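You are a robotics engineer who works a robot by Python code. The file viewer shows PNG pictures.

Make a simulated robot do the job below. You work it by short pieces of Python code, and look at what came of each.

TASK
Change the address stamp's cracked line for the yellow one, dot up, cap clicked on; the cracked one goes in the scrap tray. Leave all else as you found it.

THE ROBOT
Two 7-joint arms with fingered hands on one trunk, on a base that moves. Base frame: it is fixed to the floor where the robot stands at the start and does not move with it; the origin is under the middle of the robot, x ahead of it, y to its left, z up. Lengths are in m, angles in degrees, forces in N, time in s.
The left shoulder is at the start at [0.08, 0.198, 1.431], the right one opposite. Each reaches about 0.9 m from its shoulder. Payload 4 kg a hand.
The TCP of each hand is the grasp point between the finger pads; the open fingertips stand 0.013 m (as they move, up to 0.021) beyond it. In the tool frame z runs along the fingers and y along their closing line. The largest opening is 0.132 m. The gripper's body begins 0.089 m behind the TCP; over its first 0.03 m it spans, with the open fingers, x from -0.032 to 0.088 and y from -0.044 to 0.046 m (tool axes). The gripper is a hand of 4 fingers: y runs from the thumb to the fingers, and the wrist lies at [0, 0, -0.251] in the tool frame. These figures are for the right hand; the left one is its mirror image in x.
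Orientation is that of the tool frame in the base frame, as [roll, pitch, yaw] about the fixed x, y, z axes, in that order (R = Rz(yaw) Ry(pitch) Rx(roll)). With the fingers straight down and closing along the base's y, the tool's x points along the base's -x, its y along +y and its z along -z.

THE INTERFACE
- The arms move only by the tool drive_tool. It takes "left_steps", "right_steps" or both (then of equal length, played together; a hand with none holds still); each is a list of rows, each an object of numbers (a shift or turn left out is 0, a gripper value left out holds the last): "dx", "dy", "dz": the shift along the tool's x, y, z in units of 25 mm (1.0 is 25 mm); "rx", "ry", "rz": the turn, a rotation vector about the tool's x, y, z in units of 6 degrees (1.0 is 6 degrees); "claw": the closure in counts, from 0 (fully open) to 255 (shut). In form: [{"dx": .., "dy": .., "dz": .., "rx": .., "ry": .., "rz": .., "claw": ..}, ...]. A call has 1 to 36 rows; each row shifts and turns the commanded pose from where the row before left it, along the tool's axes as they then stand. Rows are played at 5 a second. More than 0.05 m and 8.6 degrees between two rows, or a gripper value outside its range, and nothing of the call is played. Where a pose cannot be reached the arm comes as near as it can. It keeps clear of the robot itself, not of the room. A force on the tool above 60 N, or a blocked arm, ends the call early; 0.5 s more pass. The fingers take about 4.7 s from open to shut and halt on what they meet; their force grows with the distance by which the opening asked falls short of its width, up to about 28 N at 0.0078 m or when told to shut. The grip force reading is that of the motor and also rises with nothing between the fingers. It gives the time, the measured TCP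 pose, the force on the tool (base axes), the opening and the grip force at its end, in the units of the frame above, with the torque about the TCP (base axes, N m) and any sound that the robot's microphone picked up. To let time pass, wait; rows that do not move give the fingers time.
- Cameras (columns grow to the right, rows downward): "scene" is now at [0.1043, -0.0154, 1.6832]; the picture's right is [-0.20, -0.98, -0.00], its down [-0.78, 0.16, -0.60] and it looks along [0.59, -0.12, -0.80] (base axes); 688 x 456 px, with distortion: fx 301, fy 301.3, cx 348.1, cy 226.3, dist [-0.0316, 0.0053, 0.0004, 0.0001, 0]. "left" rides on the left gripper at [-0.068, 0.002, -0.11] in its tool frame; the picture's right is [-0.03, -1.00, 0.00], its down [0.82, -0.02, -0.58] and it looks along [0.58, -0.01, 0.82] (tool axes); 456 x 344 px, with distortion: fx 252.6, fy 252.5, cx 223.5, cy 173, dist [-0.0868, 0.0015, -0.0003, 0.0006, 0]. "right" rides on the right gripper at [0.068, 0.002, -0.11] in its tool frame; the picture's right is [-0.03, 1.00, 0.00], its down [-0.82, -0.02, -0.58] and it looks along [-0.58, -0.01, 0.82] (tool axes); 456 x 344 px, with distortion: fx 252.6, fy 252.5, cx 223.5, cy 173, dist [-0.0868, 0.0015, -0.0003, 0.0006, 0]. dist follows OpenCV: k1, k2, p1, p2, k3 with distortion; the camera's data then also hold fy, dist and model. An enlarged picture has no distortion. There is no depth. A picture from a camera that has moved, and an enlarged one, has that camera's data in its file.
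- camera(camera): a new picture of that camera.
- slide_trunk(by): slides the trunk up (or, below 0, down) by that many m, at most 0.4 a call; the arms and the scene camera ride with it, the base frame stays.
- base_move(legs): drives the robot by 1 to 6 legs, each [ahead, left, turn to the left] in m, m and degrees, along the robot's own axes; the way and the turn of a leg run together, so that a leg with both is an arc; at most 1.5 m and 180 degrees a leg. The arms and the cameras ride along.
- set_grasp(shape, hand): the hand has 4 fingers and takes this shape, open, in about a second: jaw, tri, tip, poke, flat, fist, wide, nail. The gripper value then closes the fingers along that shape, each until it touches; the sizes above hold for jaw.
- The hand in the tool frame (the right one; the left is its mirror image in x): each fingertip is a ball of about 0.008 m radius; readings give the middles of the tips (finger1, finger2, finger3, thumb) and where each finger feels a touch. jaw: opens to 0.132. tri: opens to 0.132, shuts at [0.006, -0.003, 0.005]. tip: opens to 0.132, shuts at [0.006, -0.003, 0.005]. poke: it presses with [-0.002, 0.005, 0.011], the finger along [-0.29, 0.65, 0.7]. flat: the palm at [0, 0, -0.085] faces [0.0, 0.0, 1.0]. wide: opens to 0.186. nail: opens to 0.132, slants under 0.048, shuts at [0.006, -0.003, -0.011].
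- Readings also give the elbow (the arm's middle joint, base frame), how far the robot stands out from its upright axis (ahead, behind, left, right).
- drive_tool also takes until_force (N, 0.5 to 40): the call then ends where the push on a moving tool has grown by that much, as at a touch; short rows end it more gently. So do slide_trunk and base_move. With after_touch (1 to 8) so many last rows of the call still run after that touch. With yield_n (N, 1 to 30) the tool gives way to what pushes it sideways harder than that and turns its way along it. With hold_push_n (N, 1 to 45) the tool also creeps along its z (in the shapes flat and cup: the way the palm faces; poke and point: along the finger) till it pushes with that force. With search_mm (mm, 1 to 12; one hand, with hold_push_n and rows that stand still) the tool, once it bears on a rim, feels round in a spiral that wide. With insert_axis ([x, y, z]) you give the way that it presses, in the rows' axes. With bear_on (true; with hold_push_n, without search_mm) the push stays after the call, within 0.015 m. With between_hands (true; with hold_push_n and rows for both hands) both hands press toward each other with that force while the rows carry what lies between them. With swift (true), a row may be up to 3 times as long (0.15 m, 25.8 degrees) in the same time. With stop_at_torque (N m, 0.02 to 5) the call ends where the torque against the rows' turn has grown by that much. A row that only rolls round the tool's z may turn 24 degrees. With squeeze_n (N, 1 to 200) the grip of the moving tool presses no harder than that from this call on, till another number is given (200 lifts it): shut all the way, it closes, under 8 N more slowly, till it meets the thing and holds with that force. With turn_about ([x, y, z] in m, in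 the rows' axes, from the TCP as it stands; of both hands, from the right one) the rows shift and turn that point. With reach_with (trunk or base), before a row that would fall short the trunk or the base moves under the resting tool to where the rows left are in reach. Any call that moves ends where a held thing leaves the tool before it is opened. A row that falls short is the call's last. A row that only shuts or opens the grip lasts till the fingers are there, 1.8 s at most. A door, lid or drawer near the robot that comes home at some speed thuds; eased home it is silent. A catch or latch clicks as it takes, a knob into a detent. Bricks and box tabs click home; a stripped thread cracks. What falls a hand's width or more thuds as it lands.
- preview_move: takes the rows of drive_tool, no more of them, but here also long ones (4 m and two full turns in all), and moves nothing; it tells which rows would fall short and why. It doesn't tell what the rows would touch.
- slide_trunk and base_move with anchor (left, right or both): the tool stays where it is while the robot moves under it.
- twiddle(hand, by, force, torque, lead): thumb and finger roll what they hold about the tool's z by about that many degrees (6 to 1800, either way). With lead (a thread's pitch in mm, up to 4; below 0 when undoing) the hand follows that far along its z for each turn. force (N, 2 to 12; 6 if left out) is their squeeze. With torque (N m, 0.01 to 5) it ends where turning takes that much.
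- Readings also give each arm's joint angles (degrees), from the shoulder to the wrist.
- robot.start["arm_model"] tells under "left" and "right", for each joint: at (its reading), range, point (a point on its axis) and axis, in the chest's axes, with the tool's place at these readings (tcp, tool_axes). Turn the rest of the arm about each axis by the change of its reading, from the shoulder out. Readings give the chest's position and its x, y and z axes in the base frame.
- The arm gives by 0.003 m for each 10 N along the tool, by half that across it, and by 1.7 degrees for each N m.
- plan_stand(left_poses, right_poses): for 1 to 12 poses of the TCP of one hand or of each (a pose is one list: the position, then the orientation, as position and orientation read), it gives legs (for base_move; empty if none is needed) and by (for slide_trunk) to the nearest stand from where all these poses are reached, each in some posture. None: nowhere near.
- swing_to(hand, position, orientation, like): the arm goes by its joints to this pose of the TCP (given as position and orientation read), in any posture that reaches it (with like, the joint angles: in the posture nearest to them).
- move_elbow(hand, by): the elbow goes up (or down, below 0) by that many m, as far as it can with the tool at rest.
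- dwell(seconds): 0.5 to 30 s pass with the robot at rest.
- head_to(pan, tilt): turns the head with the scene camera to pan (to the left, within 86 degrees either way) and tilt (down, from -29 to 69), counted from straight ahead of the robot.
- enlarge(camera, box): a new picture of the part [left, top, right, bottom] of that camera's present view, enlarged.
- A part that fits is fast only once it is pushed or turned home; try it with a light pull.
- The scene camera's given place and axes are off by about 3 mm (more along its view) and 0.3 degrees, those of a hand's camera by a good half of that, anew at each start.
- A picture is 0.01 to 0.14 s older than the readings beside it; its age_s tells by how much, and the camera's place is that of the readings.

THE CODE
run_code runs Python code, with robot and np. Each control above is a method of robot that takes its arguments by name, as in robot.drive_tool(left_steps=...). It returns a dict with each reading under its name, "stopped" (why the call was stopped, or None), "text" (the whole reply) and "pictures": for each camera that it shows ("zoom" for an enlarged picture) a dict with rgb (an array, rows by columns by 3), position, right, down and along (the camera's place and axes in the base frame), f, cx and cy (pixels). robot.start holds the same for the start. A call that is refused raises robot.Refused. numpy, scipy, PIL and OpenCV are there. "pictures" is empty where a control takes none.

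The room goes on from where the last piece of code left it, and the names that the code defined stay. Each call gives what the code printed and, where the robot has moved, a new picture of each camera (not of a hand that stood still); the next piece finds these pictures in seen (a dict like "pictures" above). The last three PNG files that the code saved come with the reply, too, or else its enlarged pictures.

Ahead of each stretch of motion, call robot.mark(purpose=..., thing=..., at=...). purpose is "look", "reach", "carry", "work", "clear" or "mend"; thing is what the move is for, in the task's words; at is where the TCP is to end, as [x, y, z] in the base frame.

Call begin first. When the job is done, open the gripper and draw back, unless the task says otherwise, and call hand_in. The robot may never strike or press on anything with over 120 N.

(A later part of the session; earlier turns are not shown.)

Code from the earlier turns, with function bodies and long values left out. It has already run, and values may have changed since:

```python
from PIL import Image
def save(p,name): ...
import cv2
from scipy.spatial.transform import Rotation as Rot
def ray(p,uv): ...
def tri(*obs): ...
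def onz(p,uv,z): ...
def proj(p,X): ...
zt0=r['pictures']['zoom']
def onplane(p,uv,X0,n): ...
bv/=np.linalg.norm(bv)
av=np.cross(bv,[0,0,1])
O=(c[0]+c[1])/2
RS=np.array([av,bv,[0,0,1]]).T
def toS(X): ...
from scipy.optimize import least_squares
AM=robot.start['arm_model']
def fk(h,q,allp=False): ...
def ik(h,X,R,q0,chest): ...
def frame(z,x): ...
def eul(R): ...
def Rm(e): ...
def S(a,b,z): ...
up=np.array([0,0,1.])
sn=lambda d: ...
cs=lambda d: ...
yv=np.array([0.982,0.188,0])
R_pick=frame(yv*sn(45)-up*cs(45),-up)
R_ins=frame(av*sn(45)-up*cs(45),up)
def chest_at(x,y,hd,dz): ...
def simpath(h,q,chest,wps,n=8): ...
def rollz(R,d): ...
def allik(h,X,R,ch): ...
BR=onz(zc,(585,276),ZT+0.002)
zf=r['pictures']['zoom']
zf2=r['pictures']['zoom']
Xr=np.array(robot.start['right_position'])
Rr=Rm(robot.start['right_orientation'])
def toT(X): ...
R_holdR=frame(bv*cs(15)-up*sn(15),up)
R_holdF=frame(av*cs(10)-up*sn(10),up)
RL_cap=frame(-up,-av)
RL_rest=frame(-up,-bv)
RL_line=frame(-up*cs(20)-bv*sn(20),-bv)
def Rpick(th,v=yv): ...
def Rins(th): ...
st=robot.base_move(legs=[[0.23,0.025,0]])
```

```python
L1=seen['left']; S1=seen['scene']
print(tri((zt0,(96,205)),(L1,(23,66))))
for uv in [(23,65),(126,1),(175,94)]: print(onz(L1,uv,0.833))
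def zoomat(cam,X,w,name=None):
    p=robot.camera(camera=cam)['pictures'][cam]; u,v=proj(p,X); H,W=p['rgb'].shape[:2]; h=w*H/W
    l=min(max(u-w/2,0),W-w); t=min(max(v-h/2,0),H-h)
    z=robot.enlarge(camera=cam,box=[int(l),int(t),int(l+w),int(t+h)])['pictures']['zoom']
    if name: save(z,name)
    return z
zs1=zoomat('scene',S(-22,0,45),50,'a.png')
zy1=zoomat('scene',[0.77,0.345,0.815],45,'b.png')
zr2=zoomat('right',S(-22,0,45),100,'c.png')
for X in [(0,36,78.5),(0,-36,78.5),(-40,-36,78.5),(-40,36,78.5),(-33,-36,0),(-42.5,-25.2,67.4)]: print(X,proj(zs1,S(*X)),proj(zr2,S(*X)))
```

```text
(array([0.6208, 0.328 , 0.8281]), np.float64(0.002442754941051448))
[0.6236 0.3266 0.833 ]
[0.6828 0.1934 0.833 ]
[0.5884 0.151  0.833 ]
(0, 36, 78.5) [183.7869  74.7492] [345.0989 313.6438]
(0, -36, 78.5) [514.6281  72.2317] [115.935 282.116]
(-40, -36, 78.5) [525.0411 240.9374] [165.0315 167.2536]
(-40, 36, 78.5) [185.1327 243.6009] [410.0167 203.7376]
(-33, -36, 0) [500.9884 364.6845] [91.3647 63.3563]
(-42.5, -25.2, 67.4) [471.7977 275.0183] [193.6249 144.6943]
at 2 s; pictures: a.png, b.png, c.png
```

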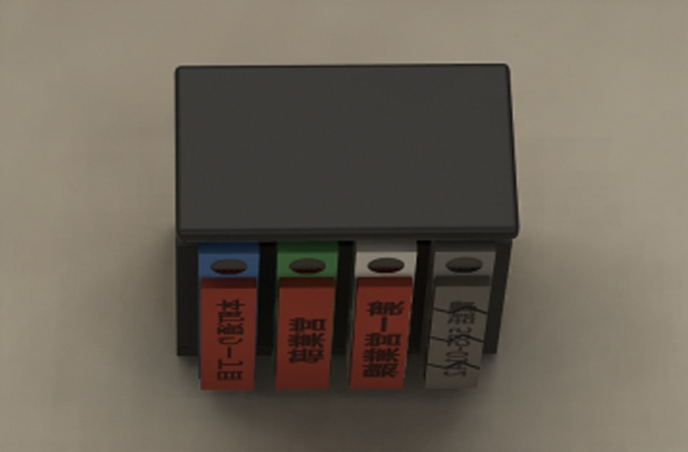

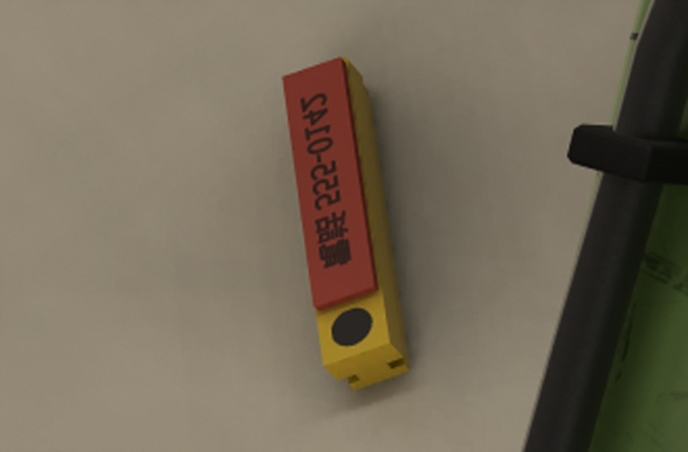

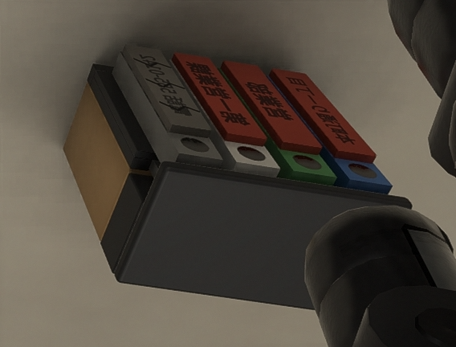

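```python
robot.mark(purpose='reach',thing='address stamp',at=[0.61,-0.236,0.881])
st=robot.slide_trunk(by=-0.15)
def show(r,hs=('left','right')):
    print('t',r['time_s'],'stopped',r['stopped'])
    for h in hs:
        print(h,'S',toS(r[h+'_position']).round(1),r[h+'_position'],r[h+'_orientation'],'F',r[h+'_ft_force'],'T',r[h+'_torque'],'w',r[h+'_gripper_width'],'g',r[h+'_finger_force'],'q',r[h+'_joint angles'])
    known=('time_s','left_position','left_orientation','left_ft_force','left_torque','left_gripper_width','left_finger_force','left_shape','left_joint','left_elbow','right_position','right_orientation','right_ft_force','right_torque','right_gripper_width','right_finger_force','right_shape','right_joint','right_elbow','trunk travel','robot x','stands out','chest','head pan')
    for l in r['text'].split('\n'):
        if not l.startswith(known) and not any(l.startswith(o+'_fingertips') for o in ('left','right') if o not in hs): print('  ',l)
show(st); print(st['chest position'])
```

```text
t 4.8 stopped None
left S [-170.3  171.4   59.3] [0.6117, 0.0931, 0.8643] [-179.9, -0.1, -180.0] F [-0.4, 0.2, -0.6] T [0.02, -0.01, 0.0] w 0.132 g 0.1 q [-23.3, -28.9, 61.0, 83.8, 112.4, 156.7, -134.3]
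right S [-112.5 -152.8   78. ] [0.6066, -0.2362, 0.883] [-180.0, -0.1, -179.9] F [0.5, 0.5, 0.2] T [-0.04, 0.01, 0.0] w 0.1318 g 0.0 q [12.3, -38.5, 70.3, 85.0, 109.9, 159.5, 7.6]
   left_fingertips: [[-0.0185, 0.0738, 0.0049], [0.0176, 0.0744, 0.005], [0.0179, -0.0742, 0.0047], [-0.0175, -0.0739, 0.0057]]
   right_fingertips: [[0.0186, 0.0737, 0.005], [-0.018, 0.0735, 0.0044], [-0.0186, -0.074, 0.0051], [0.0183, -0.0734, 0.0056]]
[0.231, 0.0253, 1.2834]
at 5 s; pictures: scene, right, left
```

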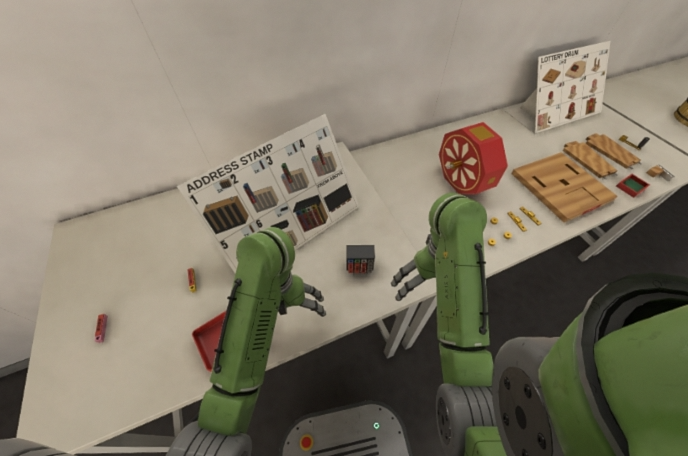

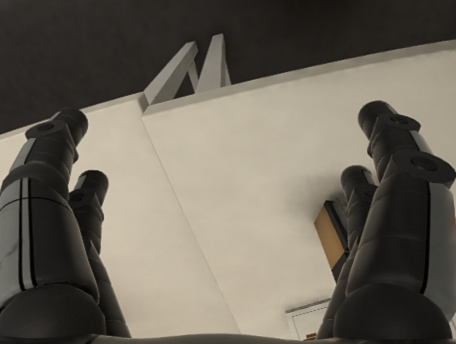

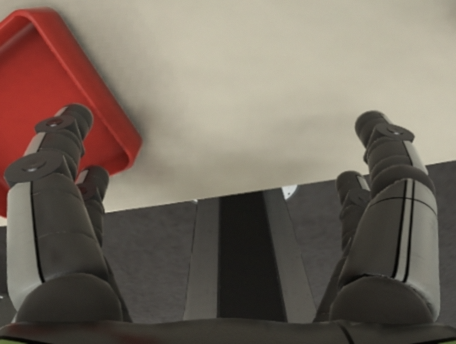

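```python
from scipy.interpolate import BSpline
def pose(h,r=None):
    r=r or st; return np.array(r[h+'_position']),Rm(r[h+'_orientation'])
def claw(w): return float(np.clip(255*(1-w/0.132),0,255))
def ease(n,a=0.2):
    t=(np.arange(n)+.5)/n; v=np.minimum(1,np.minimum(t,1-t)/a); s=np.cumsum(v); return s/s[-1]
def curve(cps,s):
    cps=np.array(cps,float); k=min(2,len(cps)-1); m=len(cps)-k
    sp=BSpline(np.r_[[0]*k,np.linspace(0,1,m+1),[1]*k],cps,k); u=np.linspace(0,1,400); Pp=sp(u)
    L=np.r_[0,np.cumsum(np.linalg.norm(np.diff(Pp,axis=0),axis=1))]
    if L[-1]<1e-9: return np.repeat(cps[:1],len(s),0)
    return sp(np.interp(s,L/L[-1],u))
def rots(Rs,s):
    rv=[Rot.from_matrix(Rs[i+1]@Rs[i].T).as_rotvec() for i in range(len(Rs)-1)]
    L=np.r_[0,np.cumsum([np.linalg.norm(v)+1e-9 for v in rv])]; out=[]
    for x in np.clip(s,0,1)*L[-1]:
        i=min(np.searchsorted(L,x,'right')-1,len(rv)-1); out.append(Rot.from_rotvec(rv[i]*(x-L[i])/(L[i+1]-L[i])).as_matrix()@Rs[i])
    return out
def path(p0,cps,Rs,n,span=(0,1),a=0.2):
    s=ease(n,a); X=curve([p0[0]]+list(cps),s); R=rots([p0[1]]+list(Rs),(s-span[0])/(span[1]-span[0]))
    return list(zip(X,R))
def rows(p0,ps,w=None):
    out=[]; X,R=p0
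    for i,(X1,R1) in enumerate(ps):
        d=R.T@(X1-X)/0.025; rv=np.degrees(Rot.from_matrix(R.T@R1).as_rotvec())/6
        row=dict(zip(('dx','dy','dz','rx','ry','rz'),[round(float(v),5) for v in np.r_[d,rv]]))
        wi=w[i] if isinstance(w,(list,np.ndarray)) else w
        if wi is not None: row['claw']=claw(wi)
        assert np.linalg.norm(d)<2 and np.linalg.norm(rv)*6<8.6,(i,d,rv*6)
        out.append(row); X,R=X1,R1
    return out
def spheres(h,X,R,w):
    s=[]; sg=1 if h=='right' else -1; y=w/2+0.008
    for x in (-.018,.018):
        for k in (-1,1):
            yp=min(0.064,0.032+0.55*y)
            for (yy,zz,r) in [(y,.005,.008),(y,-.005,.008),(y,-.016,.0095),((y+yp)/2,-.032,.0095),(yp,-.048,.011),((yp+.035)/2,-.068,.011)]: s.append((x,k*yy,zz,r))
    for x in (-.012,.012):
        for yy in (-.023,0,.023):
            for zz in (-.108,-.125): s.append((x,yy,zz,.024))
    s+=[(sg*.066,0,-.112,.024),(sg*.066,0,-.13,.024),(0,0,-.17,.045),(0,0,-.21,.05),(0,0,-.251,.06)]
    s=np.array(s); return X+s[:,:3]@R.T,s[:,3]
def boxd(C,r,c,Rb,half):
    q=np.abs((C-c)@Rb)-half; return (np.linalg.norm(np.maximum(q,0),axis=1)+np.minimum(q.max(1),0)-r).min()
ecard=np.array([-0.5165,0.8563,0]); ucard=np.array([0.3998,0.2412,0.8843])
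OB={'stamp':(S(-22.5,0,39),RS,np.array([.0225,.036,.0395])),
    'card':(BR+ecard*.21+ucard*.15,np.array([ecard,ucard,np.cross(ecard,ucard)]).T,np.array([.21,.152,.002])),
    'tray':(np.array([.604,.239,.818]),Rm([0,0,24]),np.array([.052,.074,.014])),
    'table':(np.array([.509,.183,.785])+Rm([0,0,11.8])[:,0]*.35,Rm([0,0,11.8]),np.array([.35,1.5,.02]))}
def check(L=None,Rr_=None,wl=0.132,wr=0.132):
    n=len(L or Rr_); res={}
    for i in range(n):
        sp={}
        for h,ps,w in (('left',L,wl),('right',Rr_,wr)):
            X,R=ps[i] if ps else pose(h); sp[h]=spheres(h,X,R,w[i] if isinstance(w,(list,np.ndarray)) else w)
            if ps:
                for k,o in OB.items():
                    d=boxd(*sp[h],*o)
                    if d<res.get(h[0]+'_'+k,(9,))[0]: res[h[0]+'_'+k]=(d,i)
        d=(np.linalg.norm(sp['left'][0][:,None]-sp['right'][0][None],axis=2)-sp['left'][1][:,None]-sp['right'][1][None]).min()
        if d<res.get('hands',(9,))[0]: res['hands']=(d,i)
    print({k:(round(float(v[0])*1000),v[1]) for k,v in res.items()})
def simrows(h,ps,every=4):
    ch=(np.array(st['chest position']),np.array(st['chest axes']).T); q=np.array(st[h+'_joint angles'])
    for i,(X,R) in enumerate(ps):
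        q,e=ik(h,X,R,q,ch)
        if i%every==0 or i==len(ps)-1 or e>1: print(i,q.round(),round(e,1))
pl,pr=pose('left'),pose('right'); n=30
PR=path(pr,[S(-135,-60,75),S(-110,0,48),S(-75,0,39)],[R_holdF],n)
PL=path(pl,[S(-120,130,135),S(8,20,140),S(8,0,118)],[RL_cap],n)
ws=list(np.maximum(0.098,0.132-0.0056*np.arange(n)))
check(PL,PR,ws,ws); simrows('right',PR)
rl,rr=rows(pl,PL,0.092),rows(pr,PR,0.098)
print(robot.preview_move(left_steps=rl,right_steps=rr)['text'])
```

```text
{'l_stamp': (32, 29), 'l_card': (102, 0), 'l_tray': (20, 0), 'l_table': (47, 0), 'r_stamp': (21, 23), 'r_card': (148, 29), 'r_tray': (148, 20), 'r_table': (6, 21), 'hands': (12, 10)}
0 [ 12. -38.  71.  85. 110. 159.   7.] 0.0
4 [  1. -41.  71.  86. 104. 155.   7.] 0.0
8 [-19. -44.  71.  84.  92. 147.   6.] 0.0
12 [-37. -45.  69.  78.  81. 140.   3.] 0.0
16 [-51. -45.  66.  72.  74. 131.  -0.] 0.0
20 [-58. -47.  61.  69.  72. 114.  -3.] 0.0
24 [-55. -52.  56.  70.  73.  87.  -3.] 0.0
28 [-47. -55.  55.  71.  72.  67.  -2.] 0.0
29 [-46. -55.  55.  72.  72.  66.  -2.] 0.0
every row is in reach
left fingertips at the last pose, as now bent (base frame): [[0.786, -0.039, 0.917], [0.751, -0.033, 0.917], [0.723, -0.178, 0.917], [0.758, -0.185, 0.917]]
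right fingertips at the last pose, as now bent (base frame): [[0.667, -0.168, 0.861], [0.66, -0.167, 0.825], [0.689, -0.021, 0.825], [0.695, -0.023, 0.861]]
at 5 s; pictures: scene
```

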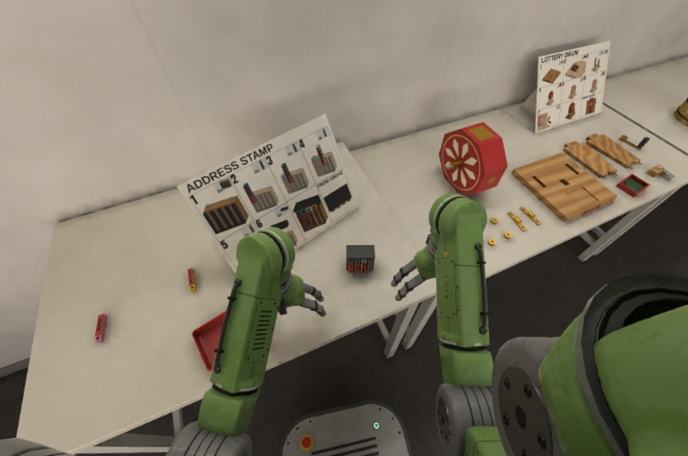

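```python
def swingtwist(R0,R1,s,sign=None,s2=None):
    z0,z1=R0[:,2],R1[:,2]; ax=np.cross(z0,z1); ang=np.arctan2(np.linalg.norm(ax),z0@z1); ax=ax/(np.linalg.norm(ax)+1e-12)
    D=(Rot.from_rotvec(ax*ang).as_matrix()@R0).T@R1; tw=np.degrees(np.arctan2(D[1,0],D[0,0]))
    if sign and tw*sign<0: tw+=360*sign
    s=np.clip(s,0,1); s2=s if s2 is None else np.clip(s2,0,1)
    return [Rot.from_rotvec(ax*ang*a).as_matrix()@R0@Rm([0,0,tw*b]) for a,b in zip(s,s2)]
def arms(L=None,Rr_=None,every=4):
    ch=(np.array(st['chest position']),np.array(st['chest axes']).T); q={h:np.array(st[h+'_joint angles']) for h in ('left','right')}; best=(9,0)
    for i in range(len(L or Rr_)):
        sp={}; es=[]
        for h,ps in (('left',L),('right',Rr_)):
            X,R=ps[i] if ps else pose(h); q[h],e=ik(h,X,R,q[h],ch); es.append(round(e,1))
            J=[ch[0]+ch[1]@p for p in fk(h,q[h],True)[2]]
            C=np.array([J[a]+(J[b]-J[a])*t for a,b in ((1,2),(2,3),(3,5)) for t in np.linspace(0,1,7)])
            C2,r2=spheres(h,X,R,0.1); sp[h]=(np.r_[C,C2[-3:]],np.r_[[0.055]*len(C),r2[-3:]])
        d=(np.linalg.norm(sp['left'][0][:,None]-sp['right'][0][None],axis=2)-sp['left'][1][:,None]-sp['right'][1][None]).min(); best=min(best,(round(float(d),3),i))
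        if i%every==0 or i==len(L or Rr_)-1 or max(es)>1: print(i,q['left'].round() if L else '',q['right'].round() if Rr_ else '',[float(e) for e in es])
    print('arm gap',best)
s=ease(n)
PR=list(zip(curve([pr[0],S(-125,-70,90),S(-115,0,62),S(-75,0,40)],s),swingtwist(pr[1],R_holdF,s/0.95,sign=-1)))
PL=path(pl,[S(-110,130,135),S(8,20,140),S(8,0,118)],[RL_cap],n)
check(PL,PR,ws,ws); arms(PL,PR)
rl,rr=rows(pl,PL,0.092),rows(pr,PR,0.098)
print(robot.preview_move(left_steps=rl,right_steps=rr)['text'])
```

```text
{'l_stamp': (32, 29), 'l_card': (102, 0), 'l_tray': (20, 0), 'l_table': (47, 0), 'r_stamp': (22, 29), 'r_card': (148, 29), 'r_tray': (163, 24), 'r_table': (12, 21), 'hands': (17, 18)}
0 [ -23.  -29.   62.   83.  112.  157. -135.] [ 12. -38.  70.  85. 110. 159.   7.] [0.0, 0.0]
4 [ -24.  -27.   66.   78.  110.  160. -137.] [  9. -40.  62.  98. 119. 148.   5.] [0.0, 0.0]
8 [ -27.  -21.   72.   67.  107.  163. -140.] [ -0. -45.  49. 116. 133. 124.   1.] [0.0, 0.0]
12 [ -29.  -12.   73.   57.  106.  164. -140.] [-15. -50.  39. 125. 135.  98.  -2.] [0.0, 0.0]
16 [ -31.    1.   66.   51.  107.  163. -138.] [-34. -52.  32. 124. 122.  81.  -1.] [0.0, 0.0]
20 [ -33.   15.   53.   49.  111.  158. -134.] [-48. -49.  28. 114. 101.  75.  -4.] [0.0, 0.0]
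24 [ -35.   28.   38.   47.  119.  149. -126.] [-49. -42.  23. 101.  81.  70. -11.] [0.0, 0.0]
28 [ -37.   33.   31.   47.  123.  144. -121.] [-46. -39.  21.  96.  77.  66. -12.] [0.0, 0.0]
29 [ -37.   33.   31.   47.  123.  144. -121.] [-46. -38.  21.  96.  77.  66. -12.] [0.0, 0.0]
arm gap (0.094, 19)
every row is in reach
left fingertips at the last pose, as now bent (base frame): [[0.786, -0.04, 0.917], [0.751, -0.033, 0.917], [0.723, -0.178, 0.917], [0.758, -0.185, 0.917]]
right fingertips at the last pose, as now bent (base frame): [[0.666, -0.168, 0.862], [0.66, -0.167, 0.827], [0.688, -0.021, 0.827], [0.694, -0.023, 0.862]]
at 5 s; pictures: scene
```

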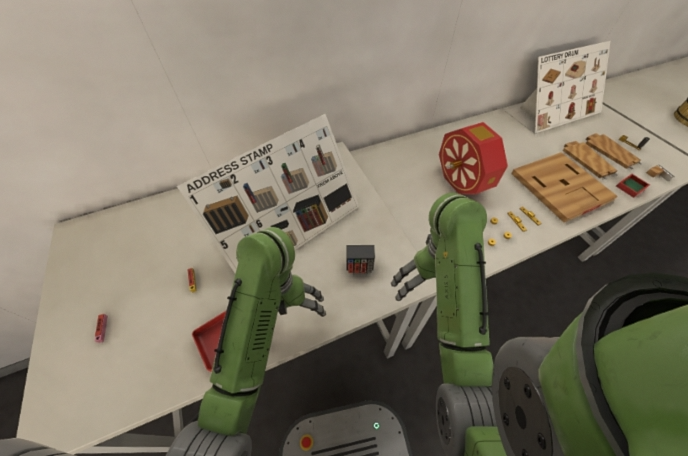

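```python
PR=list(zip(curve([pr[0],S(-135,-80,88),S(-125,0,72),S(-75,0,42)],s),swingtwist(pr[1],R_holdF,s/0.95,sign=-1)))
PL=path(pl,[S(-70,135,130),S(12,40,135),S(8,0,115)],[RL_cap],n)
check(PL,PR,ws,ws)
rl,rr=rows(pl,PL,0.092),rows(pr,PR,0.096)
robot.mark(purpose='reach',thing='address stamp and its cap',at=list(map(float,PR[-1][0])))
st=robot.drive_tool(left_steps=rl,right_steps=rr); show(st)
```

```text
{'l_stamp': (30, 27), 'l_card': (97, 17), 'l_tray': (20, 0), 'l_table': (47, 0), 'r_stamp': (22, 29), 'r_card': (148, 29), 'r_tray': (163, 24), 'r_table': (14, 21), 'hands': (41, 18)}
t 12.0 stopped None
left S [ 10.    0.7 113.8] [0.7561, -0.1089, 0.9188] [179.8, -0.2, 169.3] F [-0.3, 0.7, -0.6] T [-0.01, -0.01, -0.01] w 0.0906 g 0.1 q [-36.7, 28.5, 46.1, 31.8, 129.2, 135.6, -115.0]
right S [-75.   -0.3  41.5] [0.6725, -0.0937, 0.8465] [-179.2, -79.7, -11.6] F [0.1, 0.1, -0.6] T [0.0, -0.04, 0.02] w 0.0912 g 0.0 q [-46.7, -37.3, 17.9, 100.8, 78.4, 66.6, -14.4]
   left_fingertips: [[-0.018, 0.0541, 0.0042], [0.0179, 0.0544, 0.0053], [0.0184, -0.0544, 0.0055], [-0.0182, -0.0539, 0.0046]]
   right_fingertips: [[0.0184, 0.0562, 0.0049], [-0.0183, 0.0563, 0.0054], [-0.0182, -0.0558, 0.0049], [0.0168, -0.0563, 0.0048]]
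   left joints allow a turn about the tool's z of: [60.0, -300.0]
   right joints allow a turn about the tool's z of: [180.0, -170.0]
at 12 s; pictures: scene, right, left
```

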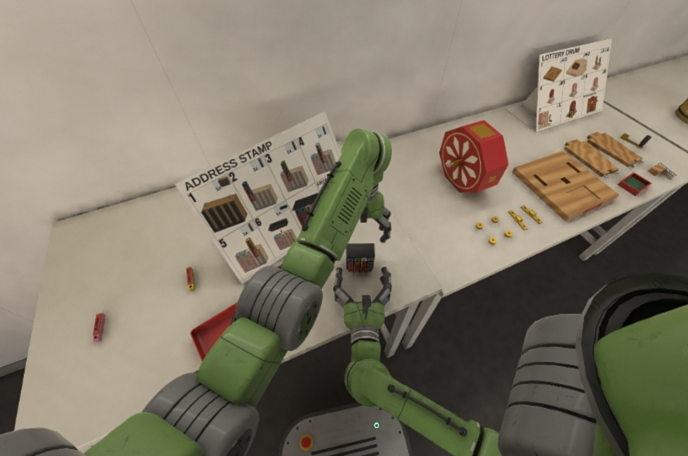

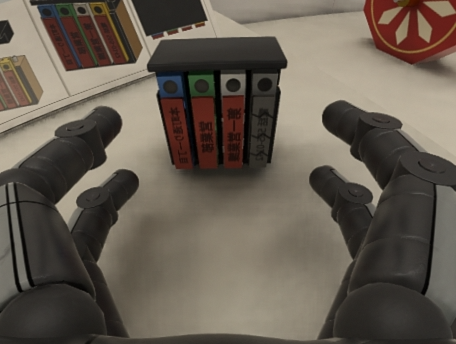

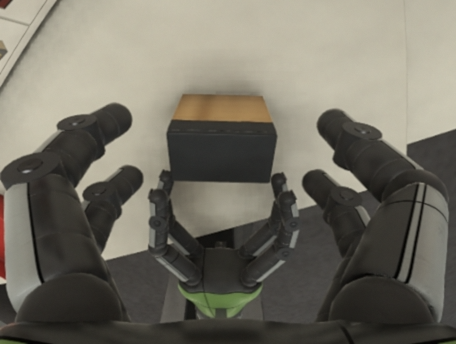

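```python
def boxedges(a0,a1,b0,b1,z0,z1):
    V=[(a,b,z) for a in (a0,a1) for b in (b0,b1) for z in (z0,z1)]
    return [(V[i],V[j]) for i in range(8) for j in range(i+1,8) if bin(i^j).count('1')==1]
def overlay(p,name,edges,F=None,scale=2,gain=1.5,cols=None):
    F=F or S
    im=cv2.resize(np.clip(255*(np.asarray(p['rgb'])/255.)**(1/gain),0,255).astype('uint8'),None,fx=scale,fy=scale,interpolation=cv2.INTER_CUBIC)
    for k,(a,b) in enumerate(edges):
        u=[tuple(int(round(c*16)) for c in (proj(p,F(*x))+.5)*scale-.5) for x in (a,b)]
        cv2.line(im,u[0],u[1],cols[k] if cols else (0,255,255),1,cv2.LINE_AA,4)
    Image.fromarray(im).save(name)
WOOD=boxedges(-26,0,-36,36,0,58); RAIL=boxedges(-33,-26,-36,36,0,58); CAPP=boxedges(-40,0,-36,36,74.5,78.5)
zl=zoomat('left',S(-15,0,55),150); zr=zoomat('right',S(-35,0,45),200)
overlay(zl,'a.png',WOOD+CAPP); overlay(zr,'b.png',RAIL+CAPP+boxedges(-42.5,-33,-31.7,-18.7,8,74))
```

```text
at 12 s; pictures: a.png, b.png
```

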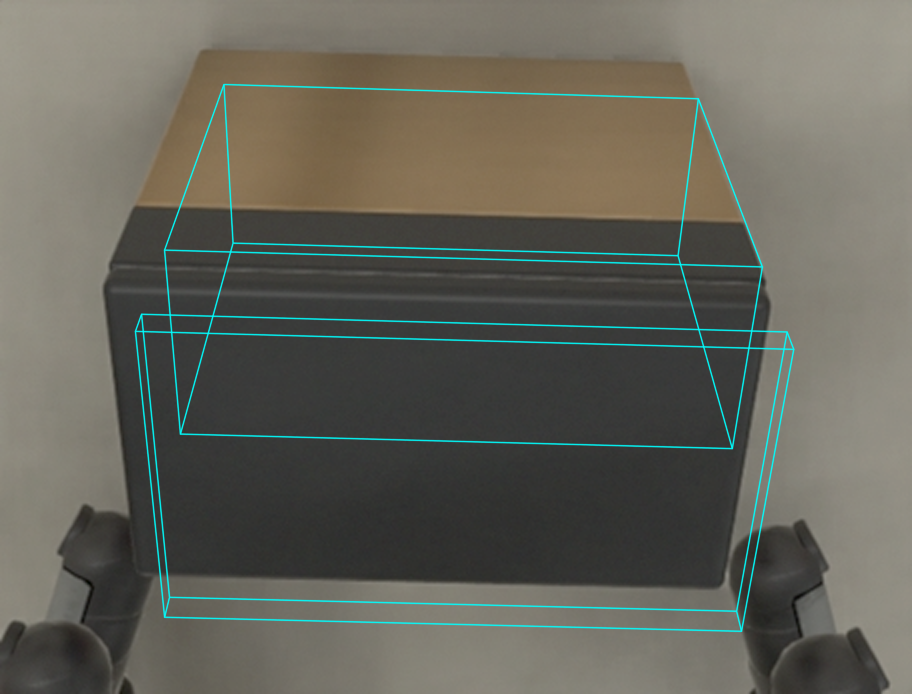

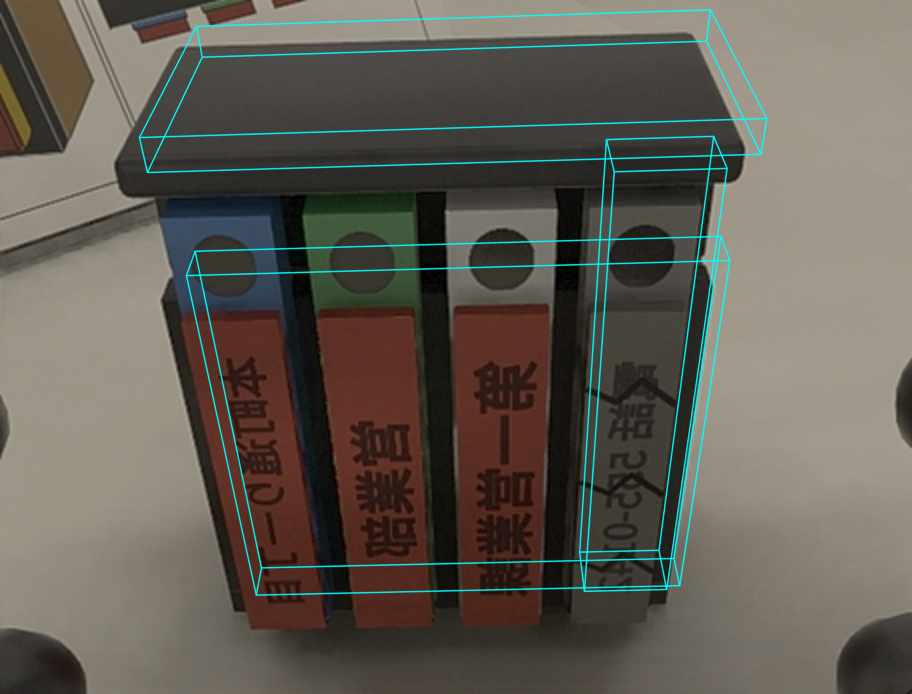

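```python
def fitpose(obs,scale=False,full=False,F0=None,verbose=True):
    O0,R0=F0 or (O,RS)
    def T(x):
        R=Rm([0,0,x[3]])@R0
        if full: R=R@Rm([x[5],x[6],0])
        return O0+x[:3]/1000,R,(1+x[4]/100 if scale else 1)
    def f(x):
        o,R,k=T(x); return np.r_[np.concatenate([proj(p,o+R@np.array(m)*k/1000)-(np.array(uv)+.5)/2+.5 for p,m,uv in obs]),x*1e-4]
    s_=least_squares(f,np.zeros(7))
    if verbose: print('x',s_.x.round(2),'inS',(R0.T@s_.x[:3]).round(2),'rms',np.sqrt(np.mean(s_.fun[:-7]**2)).round(2))
    return T(s_.x)
oL=[(zl,(0,36,0),(201,50)),(zl,(0,-36,0),(682,64)),(zl,(0,36,58),(135,205)),(zl,(0,-36,58),(743,222)),(zl,(0,36,78.5),(103,285)),(zl,(0,-36,78.5),(771,303)),(zl,(-40,36,78.5),(134,574)),(zl,(-40,-36,78.5),(725,588))]
oR=[(zr,(0,36,78.5),(176,47)),(zr,(0,-36,78.5),(693,32)),(zr,(-40,36,78.5),(114,161)),(zr,(-40,-36,78.5),(746,143)),(zr,(-33,36,0),(233,611)),(zr,(-33,-36,0),(666,603)),(zr,(-33,36,58),(162,300)),(zr,(-33,-36,58),(711,283))]
fitpose(oL); fitpose(oR); fitpose(oL+oR); Tn=fitpose(oL+oR,scale=True)
for i in range(4): print(toS(tri((zl,np.array(oL[4+i][2])/2),(zr,np.array(oR[i][2])/2))[0]),tri((zl,np.array(oL[4+i][2])/2),(zr,np.array(oR[i][2])/2))[1])
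zs2=zoomat('scene',S(-60,0,45),110,'a.png')
```

```text
x [ 5.65  2.03 -1.05  0.06  0.    0.    0.  ] inS [ 5.16  3.07 -1.05] rms 1.18
x [-2.49  3.24 -1.56 -0.12  0.    0.    0.  ] inS [-3.06  2.71 -1.56] rms 1.04
x [ 3.71  2.35 -4.1   0.06  0.    0.    0.  ] inS [ 3.2   3.01 -4.1 ] rms 4.04
x [ 4.12  2.26 -6.32  0.03  3.1   0.    0.  ] inS [ 3.62  3.   -6.32] rms 1.67
[ 3.4057 39.9835 74.7387] 0.00021555398148663334
[  3.3083 -34.2385  74.4985] 0.0004716175915541701
[-36.7037  40.3196  74.4664] 0.0002613430610519181
[-36.7323 -34.5911  74.3259] 0.0003980664206212399
at 12 s; pictures: a.png
```

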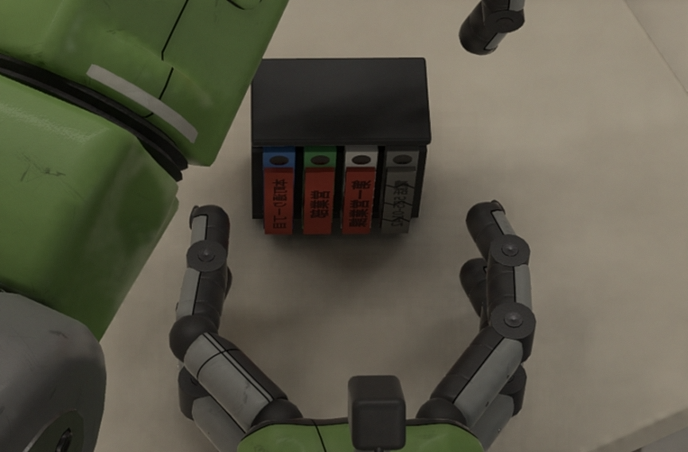

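```python
O=O+RS@np.array([3.35,2.9,-5.5])/1000; ZT=O[2]; print(O)
h2=lambda uv:(np.array(uv)+.5)/2-.5
for uv in [(201,50),(682,64),(135,205),(743,222),(110,265),(765,281)]: print('back',toS(onplane(zl,h2(uv),O,av)))
for uv in [(233,611),(666,603),(162,300),(711,283)]: print('rail',toS(onplane(zr,h2(uv),S(-33,0,0),av)))
for uv in [(223,266),(361,263),(502,259),(641,256),(445,203),(557,201),(303,208),(415,205),(587,201),(701,199)]: print('dotface',toS(onplane(zr,h2(uv),S(-42.8,0,0),av)))
for uv in [(453,318),(549,316),(463,625),(539,624)]: print('rubber',toS(onplane(zr,h2(uv),S(-45.3,0,0),av)))
for k,(a,b) in {'dotK':((641,256),(195,144)),'dotW':((502,259),(251,153)),'dotG':((361,263),(307,161)),'dotB':((223,266),(362,170))}.items():
    X,e=tri((zr,h2(a)),(zr2,b)); print(k,toS(X),e)
```

```text
[ 0.75   -0.1055  0.7995]
back [-0.     36.9794  0.2843]
back [  0.     -36.7437   0.0105]
back [ 0.     37.1552 58.359 ]
back [ -0.     -36.947   58.2277]
back [-0.     37.1445 74.9084]
back [ -0.     -36.9134  74.3018]
rail [-33.      38.7135  -1.3936]
rail [-33.     -37.89    -1.7839]
rail [-33.      38.1033  58.2835]
rail [-33.     -37.6888  58.5552]
dotface [-42.8     26.4104  67.8176]
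dotface [-42.8      8.9888  67.7003]
dotface [-42.8     -8.7477  67.7043]
dotface [-42.8    -26.1587  67.5839]
dotface [-42.8     -1.8643  75.0293]
dotface [-42.8    -15.3923  74.8747]
dotface [-42.8     15.3696  74.9236]
dotface [-42.8      1.7746  74.8914]
dotface [-42.8    -19.0143  74.7678]
dotface [-42.8    -32.7506  74.6066]
rubber [-45.3     -2.386   61.1629]
rubber [-45.3    -14.6902  61.0777]
rubber [-45.3     -2.2337   5.9556]
rubber [-45.3    -14.6963   5.8037]
dotK [-44.1081 -25.7347  68.4402] 0.00027258855772681855
dotW [-43.8233  -8.5792  68.3464] 0.00018429355464255514
dotG [-43.7448   8.8646  68.1437] 3.219282460025555e-05
dotB [-43.4553  26.1631  68.0602] 0.00012034775646095034
at 12 s; pictures: none, as the robot has not moved
```

```python
WOOD=boxedges(-26,0,-37,37,0,58.3); RAIL=boxedges(-35,-26,-37,37,0,58.3); CAPP=boxedges(-40,0,-37,37,75,80)
OB['stamp']=(S(-23,0,40),RS,np.array([.023,.037,.040])); OB['table']=(OB['table'][0]-[0,0,.0055],)+OB['table'][1:]
pl,pr=pose('left'),pose('right'); n=8
PR=path(pr,[S(-19,0,31)],[R_holdF],n); PL=path(pl,[S(8,0,74.5)],[RL_cap],n)
PR+=[PR[-1]]*3; PL+=[PL[-1]]*3
wr=[0.096]*5+[0.088,0.084,0.078,0.064,0.064,0.064]; wl=[0.092]*6+[0.086]*5
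check(PL,PR,wl,[max(w,.074) for w in wr])
robot.mark(purpose='reach',thing='address stamp and its cap',at=list(map(float,PR[-1][0])))
st=robot.drive_tool(left_steps=rows(pl,PL,wl),right_steps=rows(pr,PR,wr)); show(st)
```

```text
{'l_stamp': (6, 6), 'l_card': (93, 7), 'l_tray': (246, 5), 'l_table': (62, 7), 'r_stamp': (-2, 8), 'r_card': (107, 7), 'r_tray': (170, 0), 'r_table': (4, 7), 'hands': (6, 7)}
t 15.4 stopped None
left S [ 5.9 -0.1 74.2] [0.7558, -0.1067, 0.8737] [-179.8, 0.1, 168.7] F [0.2, 0.1, 0.4] T [0.02, 0.02, -0.01] w 0.0834 g 0.1 q [-36.4, 27.7, 39.8, 34.9, 134.6, 127.7, -110.4]
right S [-20.6   0.3  31.4] [0.7299, -0.1012, 0.8309] [178.6, -80.2, -9.6] F [0.1, -1.4, 0.0] T [0.01, -0.03, 0.0] w 0.0674 g 12.9 q [-33.7, -29.3, 16.9, 93.2, 81.0, 51.4, -10.6]
   left_mean force: [-0.09, 0.01, 0.0]
   left_fingertips: [[-0.0182, 0.0495, 0.0066], [0.0178, 0.0498, 0.0061], [0.0183, -0.0512, 0.0059], [-0.0184, -0.051, 0.0052]]
   right_mean force: [0.3, 0.0, 0.06]
   right_fingertips: [[0.0177, 0.0427, 0.0049], [-0.0179, 0.0415, 0.005], [-0.0181, -0.0418, 0.0058], [0.0178, -0.0422, 0.0049]]
   right_touch: [[0.0177, 0.0373, 0.0053], [-0.0183, 0.0365, 0.0051], [-0.018, -0.0369, 0.0042], [0.0173, -0.0365, 0.0047]]
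   left joints allow a turn about the tool's z of: [70.0, -290.0]
   right joints allow a turn about the tool's z of: [180.0, -170.0]
at 15 s; pictures: scene, right, left
```

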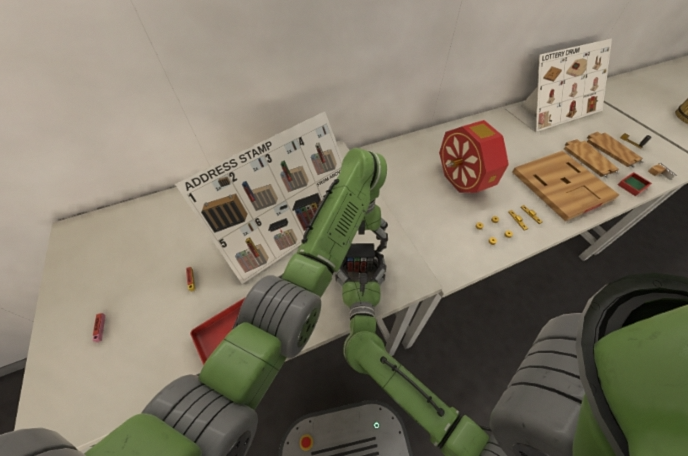

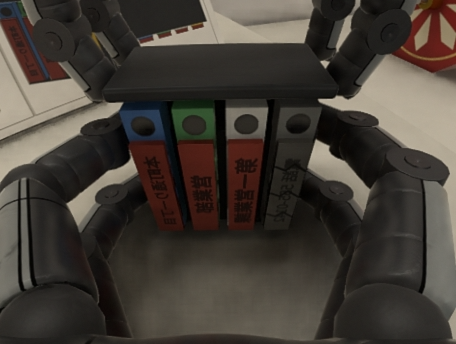

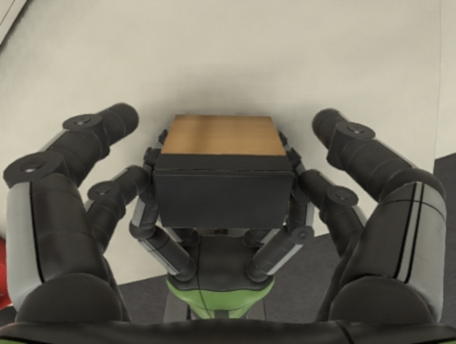

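```python
robot.mark(purpose='reach',thing='cap',at=list(map(float,pose('left')[0])))
st=robot.drive_tool(left_steps=[{'claw':claw(0.058)}],right_steps=[{'claw':claw(0.056)}]); show(st)
zl=zoomat('left',S(-15,0,55),190); zr=zoomat('right',S(-35,0,55),290)
overlay(zl,'a.png',WOOD+CAPP); overlay(zr,'b.png',RAIL+CAPP+boxedges(-44,-35,-32.5,-19.1,7,75))
```

```text
t 17.3 stopped None
left S [ 6.  -0.2 74. ] [0.7559, -0.1068, 0.8735] [-179.8, 0.1, 168.7] F [-1.0, -0.2, 1.2] T [-0.02, 0.04, 0.01] w 0.0613 g 0.1 q [-36.4, 27.7, 39.7, 34.9, 134.7, 127.6, -110.4]
right S [-20.5   0.4  31.4] [0.73, -0.1012, 0.8309] [178.5, -80.2, -9.5] F [1.1, 0.5, -0.1] T [0.02, 0.03, 0.02] w 0.0661 g 28.1 q [-33.7, -29.3, 16.9, 93.1, 81.0, 51.4, -10.6]
   left_mean force: [-0.26, -0.09, -0.13]
   left_fingertips: [[-0.0176, 0.0359, 0.0057], [0.0181, 0.042, 0.0057], [0.0186, -0.0434, 0.0063], [-0.0179, -0.0355, 0.0047]]
   left_touch: [-, [0.0179, 0.0368, 0.0055], [0.0175, -0.0363, 0.0059], -]
   right_mean force: [0.2, 0.04, 0.19]
   right_fingertips: [[0.0177, 0.0427, 0.0049], [-0.0179, 0.0415, 0.005], [-0.018, -0.0408, 0.0046], [0.0172, -0.0408, 0.0053]]
   right_touch: [[0.0179, 0.0373, 0.0046], [-0.0179, 0.0364, 0.005], [-0.0183, -0.0366, 0.004], [0.0176, -0.0383, 0.0044]]
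   left joints allow a turn about the tool's z of: [70.0, -290.0]
   right joints allow a turn about the tool's z of: [180.0, -170.0]
at 17 s; pictures: scene, left, a.png, b.png
```

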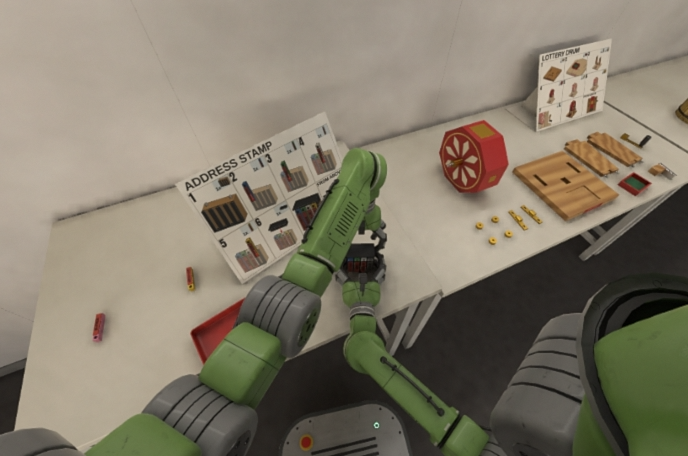

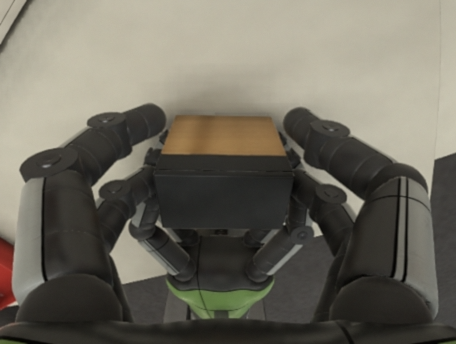

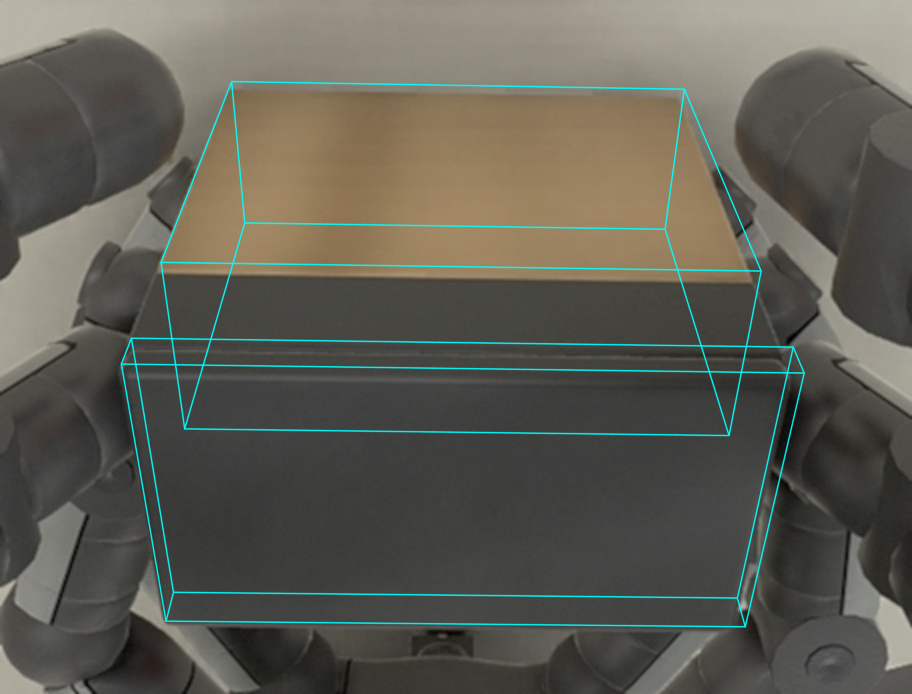

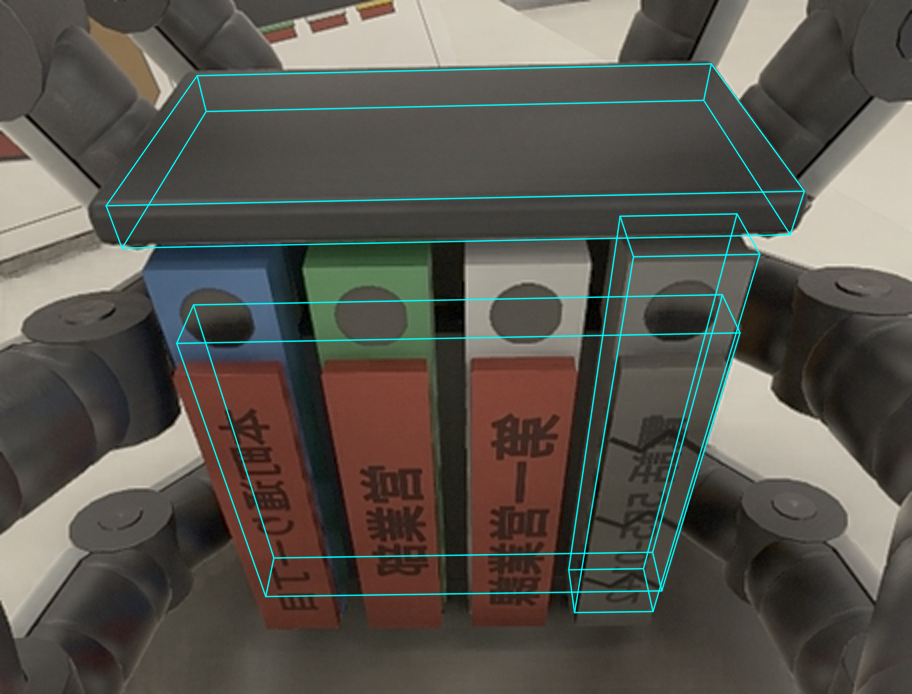

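```python
st=robot.drive_tool(left_steps=[{'claw':claw(0.040)}]); show(st,('left',))
```

```text
t 18.8 stopped None
left S [ 6.9 -1.4 75.5] [0.7565, -0.1081, 0.875] [-179.7, 0.1, 168.7] F [0.1, 0.3, 2.3] T [0.01, 0.03, 0.01] w 0.0506 g 0.0 q [-36.4, 27.8, 39.8, 34.9, 134.6, 127.7, -110.4]
   left_mean force: [-0.6, -0.3, 0.7]
   left_fingertips: [[-0.0171, 0.0261, 0.0042], [0.0182, 0.0411, 0.0069], [0.0181, -0.0424, 0.0073], [-0.0179, -0.0274, 0.005]]
   left_touch: [-, [0.0179, 0.0366, 0.0064], [0.0189, -0.0369, 0.0063], -]
   right_mean force: [0.55, 0.26, 0.13]
   right_touch: [[0.0182, 0.0373, 0.0053], [-0.0183, 0.0376, 0.0054], [-0.0174, -0.0375, 0.0049], [0.0181, -0.0367, 0.0051]]
   left joints allow a turn about the tool's z of: [70.0, -290.0]
at 19 s; pictures: scene, left
```

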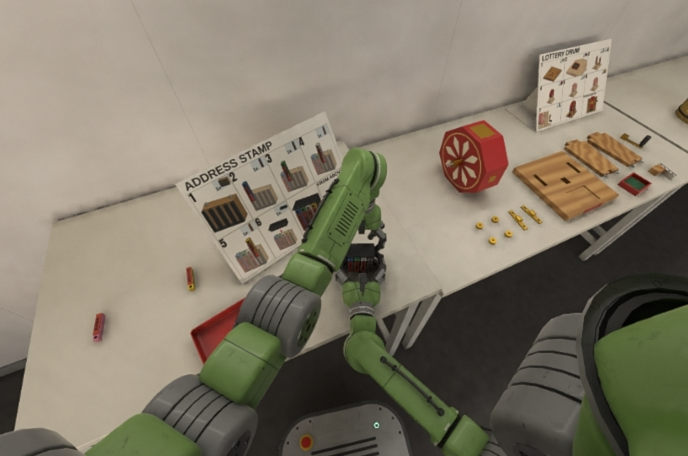

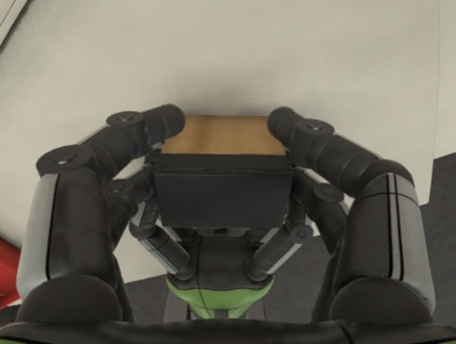

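```python
zl_cap0=zoomat('left',S(-15,0,55),190); zr_cap0=zoomat('right',S(-35,0,55),290); st_cap0=st
pl=pose('left')
def rel(h,ds,w=None):
    X,R=pose(h); ps=[]
    for d in ds:
        X=X+RS@np.array(d,float)/1000; ps.append((X,R))
    return rows(pose(h),ps,w)
robot.mark(purpose='work',thing='cap',at=list(map(float,pl[0]+[0,0,0.014])))
st=robot.drive_tool(left_steps=rel('left',[(0,0,z) for z in (1,1.5,1.5,2,2,3,3)])); show(st)
```

```text
t 22.9 stopped None
left S [ 5.8  0.1 88.1] [0.7557, -0.1065, 0.8876] [-179.8, 0.2, 168.7] F [1.0, -0.7, -0.6] T [0.03, 0.01, 0.01] w 0.0486 g 0.1 q [-36.4, 27.3, 42.0, 34.5, 133.1, 130.1, -112.0]
right S [-20.7   0.2  31.4] [0.7298, -0.1013, 0.8309] [178.5, -80.2, -9.4] F [0.5, 0.1, -0.2] T [-0.03, 0.03, -0.02] w 0.0661 g 27.5 q [-33.7, -29.3, 16.9, 93.2, 81.0, 51.4, -10.6]
   left_fingertips: [[-0.018, 0.0276, 0.0065], [0.0179, 0.0409, 0.0074], [0.0181, -0.0424, 0.0073], [-0.0182, -0.0282, 0.0057]]
   left_touch: [-, [0.0177, 0.0374, 0.0072], [0.0179, -0.0367, 0.0068], -]
   right_fingertips: [[0.0177, 0.0427, 0.0049], [-0.0179, 0.0415, 0.005], [-0.018, -0.0408, 0.0046], [0.0172, -0.0408, 0.0053]]
   right_touch: [[0.0167, 0.0377, 0.005], [-0.0182, 0.0375, 0.0047], [-0.0186, -0.0375, 0.005], [0.0181, -0.0365, 0.0051]]
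   left joints allow a turn about the tool's z of: [70.0, -290.0]
   heard: pop
at 23 s; pictures: scene, left, 053_zoom.png, 055_zoom.png
```

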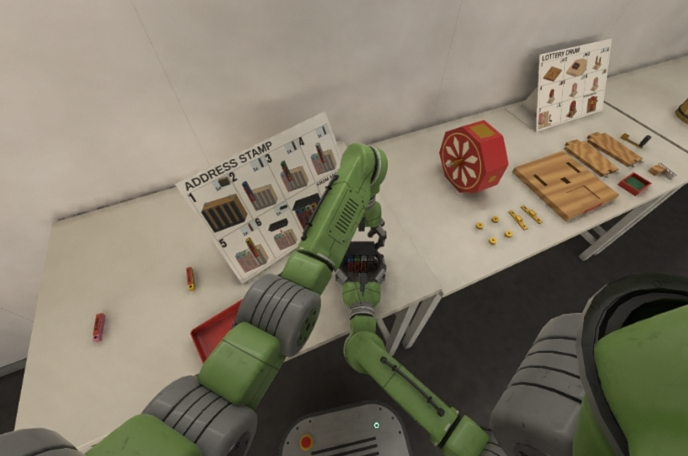

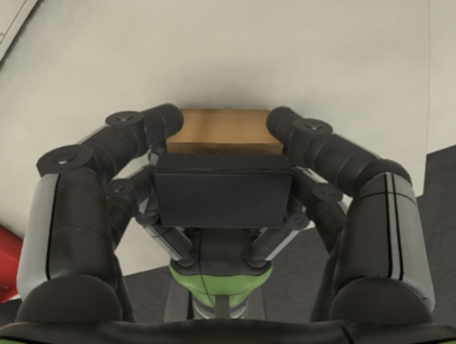

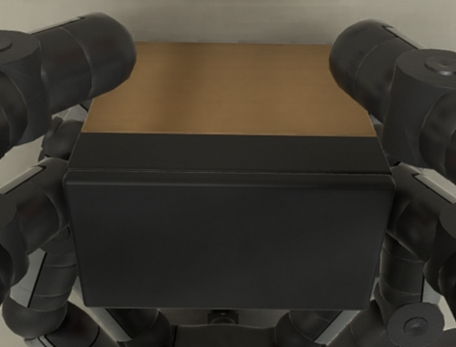

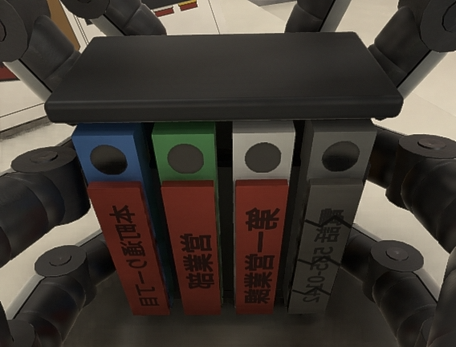

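```python
pl=pose('left'); n=16
PL=path(pl,[S(6,0,125),S(-15,70,135),S(-60,135,100),S(-60,135,22)],[RL_rest],n,span=(0.06,0.92))
check(PL,None,0.07,0.07); arms(PL,None)
rl=rows(pl,PL); print(robot.preview_move(left_steps=rl)['text'])
```

```text
{'l_stamp': (1, 0), 'l_card': (37, 15), 'l_tray': (104, 15), 'l_table': (9, 15), 'hands': (21, 0)}
0 [ -36.   28.   42.   34.  133.  130. -112.]  [0.0, 0.0]
4 [ -33.   20.   54.   37.  123.  143. -103.]  [0.0, 0.0]
8 [-27.   5.  61.  49. 116. 153. -84.]  [0.0, 0.0]
12 [-24.   2.  45.  65. 121. 146. -48.]  [0.0, 0.0]
15 [-24.   3.  39.  67. 126. 140. -41.]  [0.0, 0.0]
arm gap (0.124, 15)
every row is in reach
left fingertips at the last pose, as now bent (base frame): [[0.693, 0.061, 0.816], [0.674, 0.028, 0.815], [0.755, 0.012, 0.815], [0.748, 0.05, 0.816]]
at 25 s; pictures: scene
```

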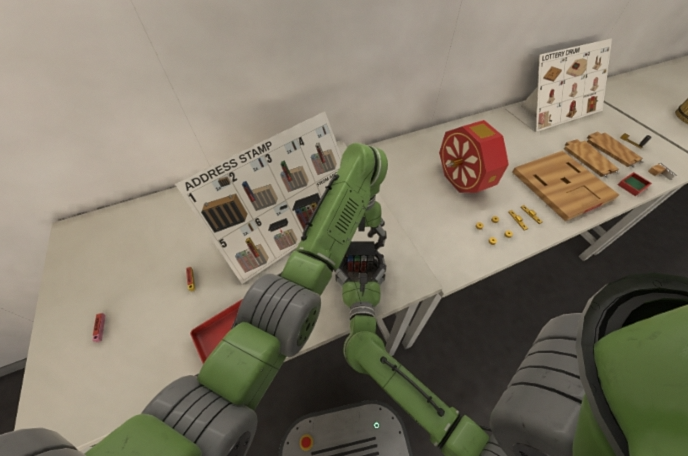

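```python
robot.mark(purpose='carry',thing='cap',at=list(map(float,S(-60,135,17))))
st=robot.drive_tool(left_steps=rl); show(st,('left',))
if not st['stopped']:
    st=robot.drive_tool(left_steps=rel('left',[(0,0,-2)]*2+[(0,0,-1.2)]*4),until_force=2); show(st,('left',))
```

```text
t 29.1 stopped None
left S [-58.8 136.2  22. ] [0.7183, 0.0394, 0.8215] [179.8, 0.1, -101.0] F [-0.9, -0.3, -0.6] T [0.0, 0.0, -0.01] w 0.0486 g 0.1 q [-24.4, 1.3, 42.0, 64.5, 127.5, 137.9, -39.1]
   left_fingertips: [[-0.018, 0.0276, 0.0065], [0.0179, 0.0409, 0.0074], [0.0181, -0.0424, 0.0073], [-0.0182, -0.0282, 0.0057]]
   left_touch: [-, [0.0188, 0.037, 0.0065], [0.0181, -0.0367, 0.0068], -]
   right_touch: [[0.0178, 0.0368, 0.0054], [-0.0175, 0.0367, 0.0049], [-0.0188, -0.0369, 0.0048], [0.019, -0.037, 0.0046]]
   left joints allow a turn about the tool's z of: [140.0, -220.0]
t 30.7 stopped stopped in row 5 (left hand): the force on the tool changed by as much as was asked; the commanded pose now lies on the row's line, as far along as the tool got
left S [-59.5 133.5  18.6] [0.7171, 0.0369, 0.8181] [179.9, 0.1, -101.0] F [0.4, -0.2, 0.7] T [0.02, 0.0, 0.01] w 0.0486 g 0.1 q [-24.6, 1.6, 41.0, 64.6, 128.3, 136.8, -38.1]
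   left_fingertips: [[-0.018, 0.0276, 0.0065], [0.0179, 0.0409, 0.0074], [0.0181, -0.0424, 0.0073], [-0.0182, -0.0282, 0.0057]]
   left_touch: [-, [0.0181, 0.0374, 0.0077], [0.0173, -0.0368, 0.0066], -]
   right_touch: [[0.0178, 0.0374, 0.0048], [-0.0182, 0.0374, 0.0048], [-0.0177, -0.0365, 0.0051], [0.0184, -0.0368, 0.0053]]
   left joints allow a turn about the tool's z of: [140.0, -220.0]
   stopped in row 5 (left hand): the force on the tool changed by as much as was asked; the commanded pose now lies on the row's line, as far along as the tool got
at 31 s; pictures: scene, left
```

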